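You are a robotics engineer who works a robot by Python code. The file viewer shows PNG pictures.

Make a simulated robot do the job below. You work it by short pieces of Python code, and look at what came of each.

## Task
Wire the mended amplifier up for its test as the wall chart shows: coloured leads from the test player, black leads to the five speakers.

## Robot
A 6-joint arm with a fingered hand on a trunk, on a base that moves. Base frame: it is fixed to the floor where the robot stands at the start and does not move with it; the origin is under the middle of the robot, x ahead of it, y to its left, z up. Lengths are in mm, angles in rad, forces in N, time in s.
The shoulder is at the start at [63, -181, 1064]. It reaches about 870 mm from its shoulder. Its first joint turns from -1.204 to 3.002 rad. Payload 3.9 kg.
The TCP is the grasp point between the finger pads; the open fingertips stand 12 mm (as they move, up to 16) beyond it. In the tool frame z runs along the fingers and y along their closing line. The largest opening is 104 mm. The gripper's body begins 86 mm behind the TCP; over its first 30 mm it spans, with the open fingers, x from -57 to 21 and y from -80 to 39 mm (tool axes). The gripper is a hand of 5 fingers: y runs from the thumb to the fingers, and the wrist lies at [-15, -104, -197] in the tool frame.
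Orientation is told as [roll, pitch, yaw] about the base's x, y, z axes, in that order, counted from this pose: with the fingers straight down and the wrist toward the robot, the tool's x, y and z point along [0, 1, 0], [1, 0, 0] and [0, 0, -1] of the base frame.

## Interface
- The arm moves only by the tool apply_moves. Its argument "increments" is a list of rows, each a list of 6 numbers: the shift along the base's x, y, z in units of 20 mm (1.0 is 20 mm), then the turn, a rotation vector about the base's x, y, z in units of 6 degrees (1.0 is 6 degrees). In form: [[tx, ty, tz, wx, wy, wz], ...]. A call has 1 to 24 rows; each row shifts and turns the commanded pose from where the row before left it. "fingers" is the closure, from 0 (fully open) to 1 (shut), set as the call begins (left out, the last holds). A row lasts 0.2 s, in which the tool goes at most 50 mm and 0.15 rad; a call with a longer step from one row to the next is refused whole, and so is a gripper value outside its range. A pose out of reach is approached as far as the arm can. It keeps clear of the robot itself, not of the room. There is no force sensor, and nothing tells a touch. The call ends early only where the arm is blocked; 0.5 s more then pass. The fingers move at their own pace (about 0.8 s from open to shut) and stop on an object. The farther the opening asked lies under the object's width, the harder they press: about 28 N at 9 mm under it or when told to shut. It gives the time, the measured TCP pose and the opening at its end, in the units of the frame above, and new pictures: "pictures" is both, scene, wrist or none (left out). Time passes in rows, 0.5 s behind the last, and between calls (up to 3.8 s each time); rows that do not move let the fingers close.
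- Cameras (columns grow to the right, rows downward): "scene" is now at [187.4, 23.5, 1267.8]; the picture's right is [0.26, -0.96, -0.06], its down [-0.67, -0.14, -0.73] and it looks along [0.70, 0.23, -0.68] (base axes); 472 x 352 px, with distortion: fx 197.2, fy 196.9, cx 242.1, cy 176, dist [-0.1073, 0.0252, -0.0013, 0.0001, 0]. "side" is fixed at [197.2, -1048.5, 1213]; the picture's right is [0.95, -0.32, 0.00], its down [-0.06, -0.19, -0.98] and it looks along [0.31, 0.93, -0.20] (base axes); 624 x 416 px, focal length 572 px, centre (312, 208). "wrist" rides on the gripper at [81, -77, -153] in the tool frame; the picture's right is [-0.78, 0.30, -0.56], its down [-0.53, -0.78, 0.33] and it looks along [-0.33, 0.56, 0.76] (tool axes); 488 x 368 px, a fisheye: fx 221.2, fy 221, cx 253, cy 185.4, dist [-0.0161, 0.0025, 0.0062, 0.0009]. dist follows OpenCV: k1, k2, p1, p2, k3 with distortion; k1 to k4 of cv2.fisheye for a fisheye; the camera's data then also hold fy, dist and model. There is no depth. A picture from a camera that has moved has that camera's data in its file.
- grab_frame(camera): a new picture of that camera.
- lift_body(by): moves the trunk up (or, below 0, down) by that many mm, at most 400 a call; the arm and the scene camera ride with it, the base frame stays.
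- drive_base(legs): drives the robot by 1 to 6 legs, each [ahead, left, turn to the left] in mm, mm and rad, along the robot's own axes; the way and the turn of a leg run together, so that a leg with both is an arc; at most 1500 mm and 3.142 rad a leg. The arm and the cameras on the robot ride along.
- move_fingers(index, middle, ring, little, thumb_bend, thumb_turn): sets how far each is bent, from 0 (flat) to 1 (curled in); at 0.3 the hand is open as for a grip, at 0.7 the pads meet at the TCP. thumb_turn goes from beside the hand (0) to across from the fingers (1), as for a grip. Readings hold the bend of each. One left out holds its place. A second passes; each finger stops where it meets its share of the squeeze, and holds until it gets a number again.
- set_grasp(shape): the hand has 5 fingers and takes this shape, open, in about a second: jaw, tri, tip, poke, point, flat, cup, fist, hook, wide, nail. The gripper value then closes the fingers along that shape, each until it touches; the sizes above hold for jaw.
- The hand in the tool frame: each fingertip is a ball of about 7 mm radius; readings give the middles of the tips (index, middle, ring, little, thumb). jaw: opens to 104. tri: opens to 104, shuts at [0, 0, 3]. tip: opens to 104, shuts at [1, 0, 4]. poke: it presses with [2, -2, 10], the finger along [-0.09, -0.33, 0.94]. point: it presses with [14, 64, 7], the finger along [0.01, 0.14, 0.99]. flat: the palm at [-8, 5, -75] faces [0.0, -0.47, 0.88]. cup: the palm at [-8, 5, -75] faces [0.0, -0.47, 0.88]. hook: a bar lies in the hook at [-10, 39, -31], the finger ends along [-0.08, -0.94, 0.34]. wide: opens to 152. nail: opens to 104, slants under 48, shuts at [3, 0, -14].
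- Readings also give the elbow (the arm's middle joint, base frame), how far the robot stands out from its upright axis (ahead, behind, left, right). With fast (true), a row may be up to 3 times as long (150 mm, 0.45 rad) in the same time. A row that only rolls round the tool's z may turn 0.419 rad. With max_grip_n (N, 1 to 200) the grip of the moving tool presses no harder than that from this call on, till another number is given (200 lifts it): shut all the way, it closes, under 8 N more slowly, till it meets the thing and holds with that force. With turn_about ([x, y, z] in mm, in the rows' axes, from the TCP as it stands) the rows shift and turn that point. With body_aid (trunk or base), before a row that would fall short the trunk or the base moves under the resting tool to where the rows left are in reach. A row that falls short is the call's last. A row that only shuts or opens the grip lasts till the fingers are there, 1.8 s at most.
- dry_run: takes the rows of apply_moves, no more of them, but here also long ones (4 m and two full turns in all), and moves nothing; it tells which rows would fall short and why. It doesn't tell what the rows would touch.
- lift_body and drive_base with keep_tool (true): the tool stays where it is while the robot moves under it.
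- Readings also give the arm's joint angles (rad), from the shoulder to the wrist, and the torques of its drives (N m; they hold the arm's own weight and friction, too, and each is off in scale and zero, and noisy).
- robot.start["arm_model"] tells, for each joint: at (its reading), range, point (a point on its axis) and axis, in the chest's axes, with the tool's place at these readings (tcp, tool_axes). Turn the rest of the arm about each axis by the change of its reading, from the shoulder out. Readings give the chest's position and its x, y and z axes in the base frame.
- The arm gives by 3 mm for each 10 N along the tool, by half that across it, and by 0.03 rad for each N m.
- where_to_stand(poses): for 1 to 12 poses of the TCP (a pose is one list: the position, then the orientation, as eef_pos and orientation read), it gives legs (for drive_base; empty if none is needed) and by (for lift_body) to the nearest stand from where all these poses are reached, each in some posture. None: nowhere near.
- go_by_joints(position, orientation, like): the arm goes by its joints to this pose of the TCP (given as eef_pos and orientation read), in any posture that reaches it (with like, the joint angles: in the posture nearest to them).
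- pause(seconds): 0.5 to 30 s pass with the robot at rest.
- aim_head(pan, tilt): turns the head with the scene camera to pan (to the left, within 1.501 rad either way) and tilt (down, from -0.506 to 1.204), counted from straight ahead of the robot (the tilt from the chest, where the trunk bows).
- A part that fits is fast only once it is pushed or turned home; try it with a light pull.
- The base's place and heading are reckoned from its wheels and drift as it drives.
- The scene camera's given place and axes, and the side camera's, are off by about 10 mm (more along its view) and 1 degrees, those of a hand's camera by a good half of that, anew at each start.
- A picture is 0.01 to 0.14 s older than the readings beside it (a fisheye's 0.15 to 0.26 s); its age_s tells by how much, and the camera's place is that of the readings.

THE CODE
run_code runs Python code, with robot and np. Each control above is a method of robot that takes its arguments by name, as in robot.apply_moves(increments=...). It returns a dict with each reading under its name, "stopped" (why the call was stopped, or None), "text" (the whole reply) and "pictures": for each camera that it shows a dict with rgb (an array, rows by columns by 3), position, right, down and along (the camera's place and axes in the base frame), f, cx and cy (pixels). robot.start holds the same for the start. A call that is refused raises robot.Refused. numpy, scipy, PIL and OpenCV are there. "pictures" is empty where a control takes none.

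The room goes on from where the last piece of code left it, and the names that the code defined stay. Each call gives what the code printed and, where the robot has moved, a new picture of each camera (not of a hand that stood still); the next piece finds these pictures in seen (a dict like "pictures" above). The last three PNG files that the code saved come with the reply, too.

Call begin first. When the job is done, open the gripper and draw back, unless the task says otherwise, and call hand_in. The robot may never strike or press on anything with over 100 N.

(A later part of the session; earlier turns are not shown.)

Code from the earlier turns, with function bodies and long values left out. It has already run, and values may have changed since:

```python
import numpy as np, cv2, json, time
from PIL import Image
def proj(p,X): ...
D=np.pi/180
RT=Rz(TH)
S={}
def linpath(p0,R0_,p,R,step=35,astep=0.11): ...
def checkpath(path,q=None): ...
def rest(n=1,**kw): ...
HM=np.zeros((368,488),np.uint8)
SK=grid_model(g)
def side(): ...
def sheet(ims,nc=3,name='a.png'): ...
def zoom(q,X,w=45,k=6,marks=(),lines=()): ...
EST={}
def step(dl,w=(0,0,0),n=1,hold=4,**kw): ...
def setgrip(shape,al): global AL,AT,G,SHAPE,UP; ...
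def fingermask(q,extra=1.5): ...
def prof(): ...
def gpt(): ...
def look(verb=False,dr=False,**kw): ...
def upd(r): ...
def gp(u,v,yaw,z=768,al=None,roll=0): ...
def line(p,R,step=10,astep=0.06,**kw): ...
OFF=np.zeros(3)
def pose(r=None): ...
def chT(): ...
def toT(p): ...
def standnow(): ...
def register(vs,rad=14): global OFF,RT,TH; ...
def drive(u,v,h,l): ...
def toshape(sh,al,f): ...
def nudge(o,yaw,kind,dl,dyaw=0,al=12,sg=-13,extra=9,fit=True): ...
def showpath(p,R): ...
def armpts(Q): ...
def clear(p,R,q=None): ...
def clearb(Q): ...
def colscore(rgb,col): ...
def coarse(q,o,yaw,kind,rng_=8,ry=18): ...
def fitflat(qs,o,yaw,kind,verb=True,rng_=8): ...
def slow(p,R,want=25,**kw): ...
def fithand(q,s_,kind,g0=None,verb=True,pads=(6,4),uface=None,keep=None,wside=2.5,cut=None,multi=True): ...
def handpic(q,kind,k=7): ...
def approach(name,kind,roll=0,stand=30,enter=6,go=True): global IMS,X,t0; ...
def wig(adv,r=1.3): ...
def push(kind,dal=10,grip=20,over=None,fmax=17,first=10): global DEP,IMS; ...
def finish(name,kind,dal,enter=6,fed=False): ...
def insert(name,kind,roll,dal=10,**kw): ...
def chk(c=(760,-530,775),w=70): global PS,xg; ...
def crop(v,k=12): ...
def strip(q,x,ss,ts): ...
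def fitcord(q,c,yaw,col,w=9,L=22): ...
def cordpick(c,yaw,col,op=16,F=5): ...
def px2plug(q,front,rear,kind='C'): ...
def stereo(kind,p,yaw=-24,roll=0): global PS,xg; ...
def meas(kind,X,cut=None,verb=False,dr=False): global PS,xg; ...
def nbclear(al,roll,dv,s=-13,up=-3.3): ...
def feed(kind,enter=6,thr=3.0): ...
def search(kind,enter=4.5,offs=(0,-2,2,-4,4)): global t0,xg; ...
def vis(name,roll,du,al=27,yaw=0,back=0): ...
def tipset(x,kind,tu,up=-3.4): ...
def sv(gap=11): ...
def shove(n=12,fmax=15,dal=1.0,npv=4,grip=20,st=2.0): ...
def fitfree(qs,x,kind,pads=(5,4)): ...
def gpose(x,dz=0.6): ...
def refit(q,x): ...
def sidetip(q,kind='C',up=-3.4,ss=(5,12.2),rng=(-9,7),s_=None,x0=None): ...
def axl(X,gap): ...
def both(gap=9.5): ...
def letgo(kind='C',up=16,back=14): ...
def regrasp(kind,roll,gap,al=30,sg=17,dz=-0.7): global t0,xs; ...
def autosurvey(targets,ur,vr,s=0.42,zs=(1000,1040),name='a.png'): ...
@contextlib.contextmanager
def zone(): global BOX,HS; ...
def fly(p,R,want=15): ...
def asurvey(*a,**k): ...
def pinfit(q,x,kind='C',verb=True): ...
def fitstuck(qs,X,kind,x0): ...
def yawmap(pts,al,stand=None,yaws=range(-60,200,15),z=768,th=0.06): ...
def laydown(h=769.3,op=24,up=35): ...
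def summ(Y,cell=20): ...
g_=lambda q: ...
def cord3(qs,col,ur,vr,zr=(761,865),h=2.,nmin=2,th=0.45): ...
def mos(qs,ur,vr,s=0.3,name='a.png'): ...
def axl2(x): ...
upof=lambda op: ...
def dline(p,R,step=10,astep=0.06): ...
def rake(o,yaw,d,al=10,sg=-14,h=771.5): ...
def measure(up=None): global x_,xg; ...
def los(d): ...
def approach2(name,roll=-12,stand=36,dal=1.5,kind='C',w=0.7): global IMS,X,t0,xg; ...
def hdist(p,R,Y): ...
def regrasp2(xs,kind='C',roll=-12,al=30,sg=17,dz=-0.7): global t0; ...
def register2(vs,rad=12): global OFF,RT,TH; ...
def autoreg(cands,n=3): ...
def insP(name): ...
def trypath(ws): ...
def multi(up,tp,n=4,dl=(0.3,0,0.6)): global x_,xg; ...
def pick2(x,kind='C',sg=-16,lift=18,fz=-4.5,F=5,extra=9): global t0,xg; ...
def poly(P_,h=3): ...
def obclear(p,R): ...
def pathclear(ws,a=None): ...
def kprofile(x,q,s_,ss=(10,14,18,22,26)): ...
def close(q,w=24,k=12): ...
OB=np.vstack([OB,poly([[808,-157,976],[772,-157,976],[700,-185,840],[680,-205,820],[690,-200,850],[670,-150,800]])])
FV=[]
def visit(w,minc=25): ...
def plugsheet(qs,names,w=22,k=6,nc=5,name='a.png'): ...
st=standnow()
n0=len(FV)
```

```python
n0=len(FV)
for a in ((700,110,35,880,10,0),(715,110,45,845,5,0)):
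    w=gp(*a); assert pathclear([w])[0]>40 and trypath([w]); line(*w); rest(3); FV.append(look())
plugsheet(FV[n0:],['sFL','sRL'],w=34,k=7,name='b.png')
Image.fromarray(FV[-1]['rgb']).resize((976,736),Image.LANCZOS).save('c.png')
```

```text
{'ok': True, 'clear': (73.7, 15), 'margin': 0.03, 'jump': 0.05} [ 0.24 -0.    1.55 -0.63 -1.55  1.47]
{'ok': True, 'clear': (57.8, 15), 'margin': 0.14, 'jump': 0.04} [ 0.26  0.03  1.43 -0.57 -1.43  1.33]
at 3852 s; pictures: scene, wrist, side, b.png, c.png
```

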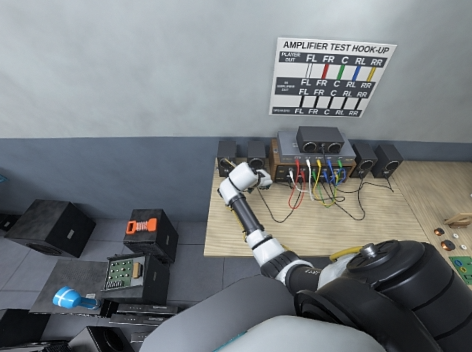

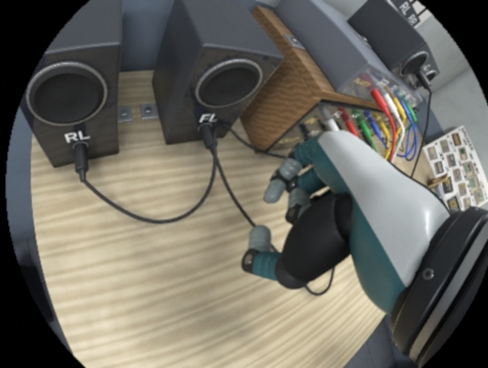

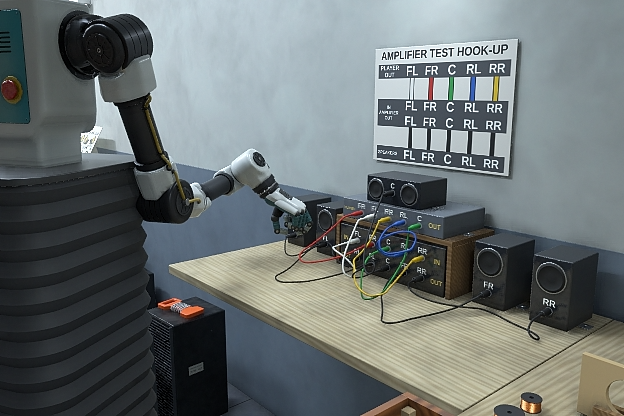

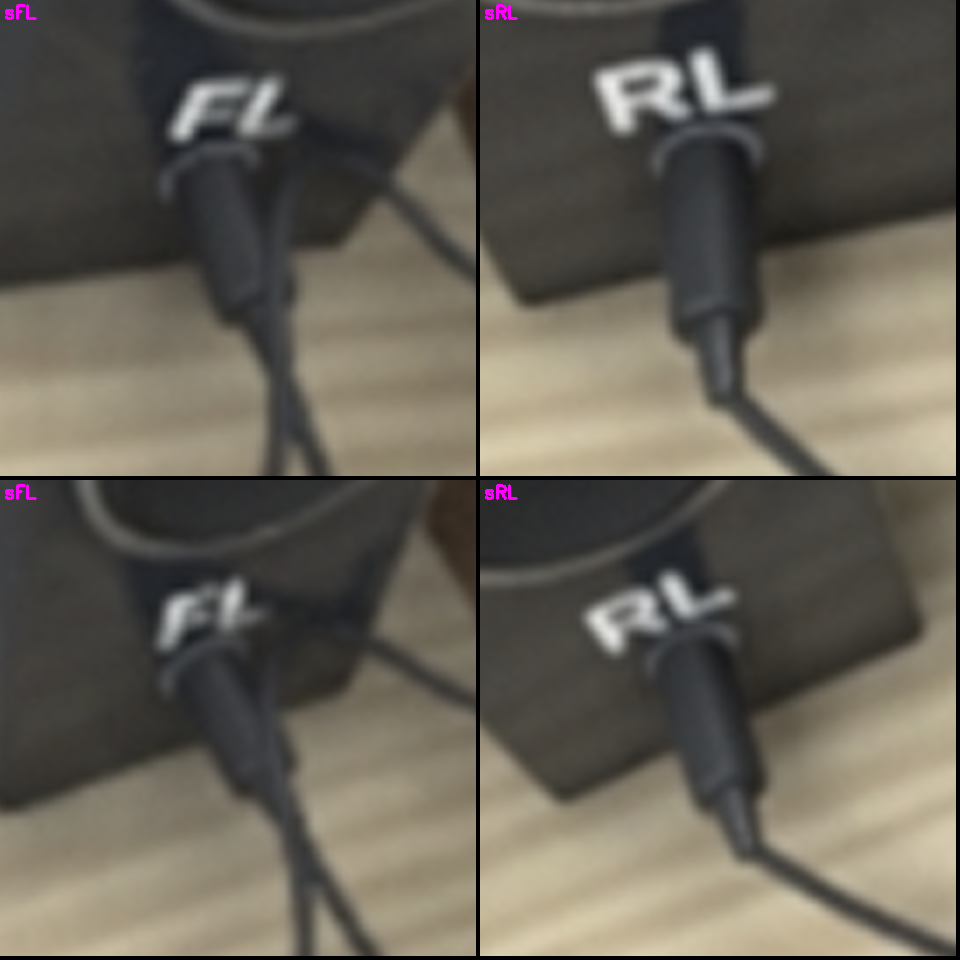

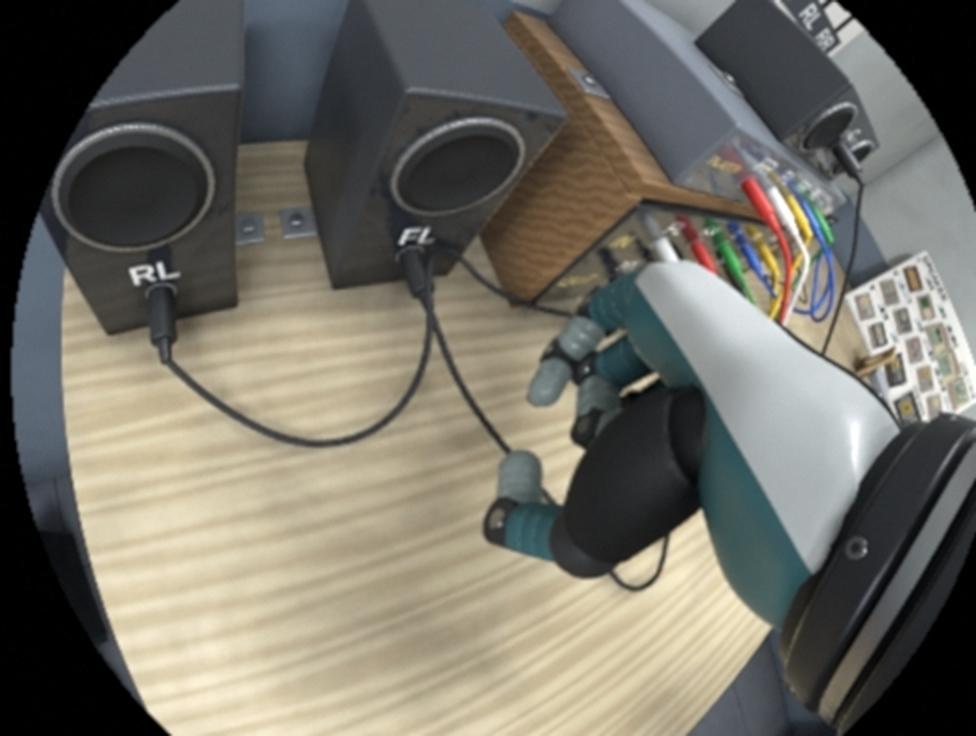

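```python
print('start spot in table frame',(RT.T@(-OFF)).round())
ws=[gp(680,90,40,900,10,0),gp(600,20,40,960,15,-5)]
assert pathclear(ws)[0]>40 and trypath(ws)
for w in ws: line(*w)
s1=side()
upd(robot.set_grasp(shape='jaw')); rest(5,fingers=0.0,max_grip_n=200); print(S['opening'])
st=standnow(); drive(st[0]-110,st[1]-20,st[2]/D,st[3])
upd(robot.pause(seconds=10)); s2=side(); print(pose()[0],S['opening'])
sheet([zoom(s2,np.array([760,-170,860]),150,4)],1,'a.png')
d=np.abs(s1['rgb'].astype(float)-s2['rgb']).mean(-1)[165:345,345:600]; print('side view change over the wiring: mean %.1f max %.0f'%(d.mean(),cv2.blur(d,(3,3)).max()))
```

```text
start spot in table frame [ 4. -0.  0.]
{'ok': True, 'clear': (60.3, 15), 'margin': 0.13, 'jump': 0.05} [ 0.15  0.04  1.74 -0.57 -1.58  1.35]
{'ok': True, 'clear': (95.0, 15), 'margin': 0.11, 'jump': 0.05} [-0.16  0.14  2.22 -0.55 -1.67  1.34]
101.9
(22.0, 144.5, 0.5141104461248717, 224.0) [492.41   1.19 947.5 ]
[494.5    0.75 946.1 ] 101.9
side view change over the wiring: mean 1.6 max 24
at 3872 s; pictures: scene, wrist, side, a.png
```

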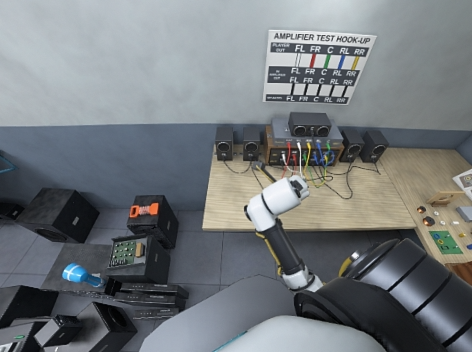

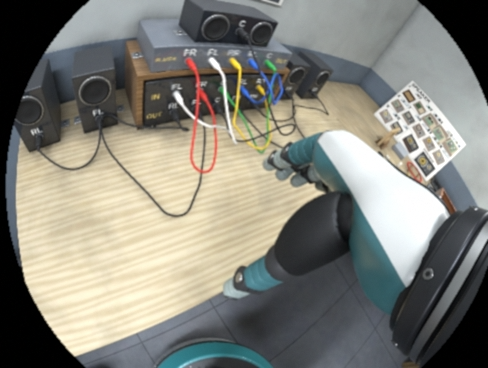

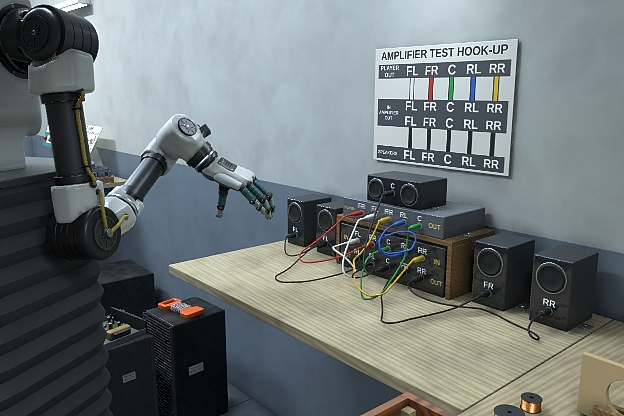

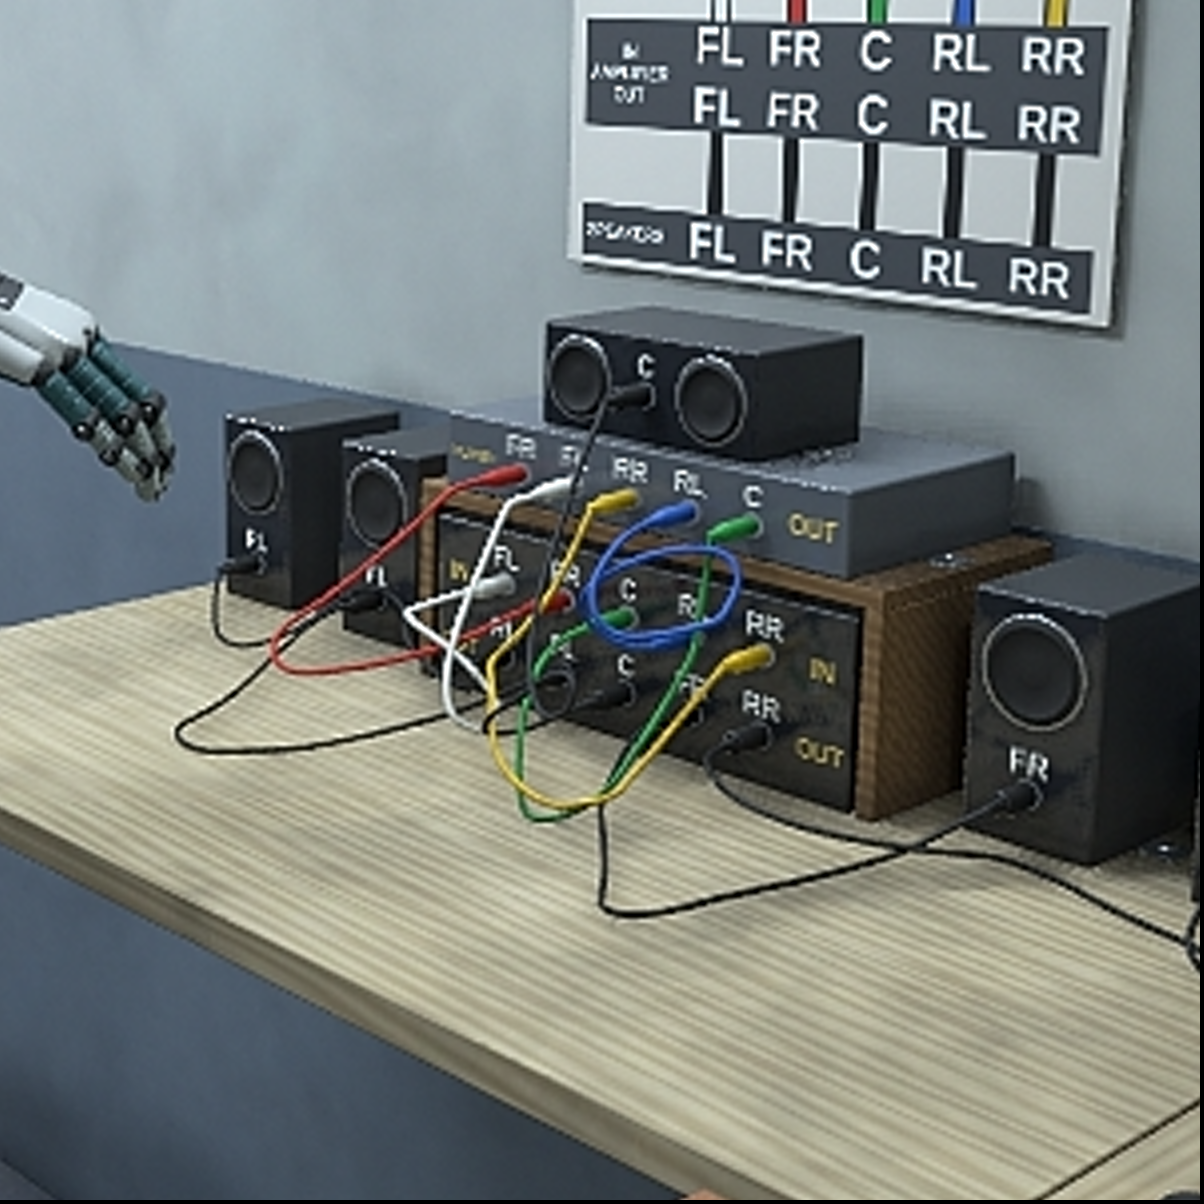

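Request:
hand_in()

```text
Handed in.
```

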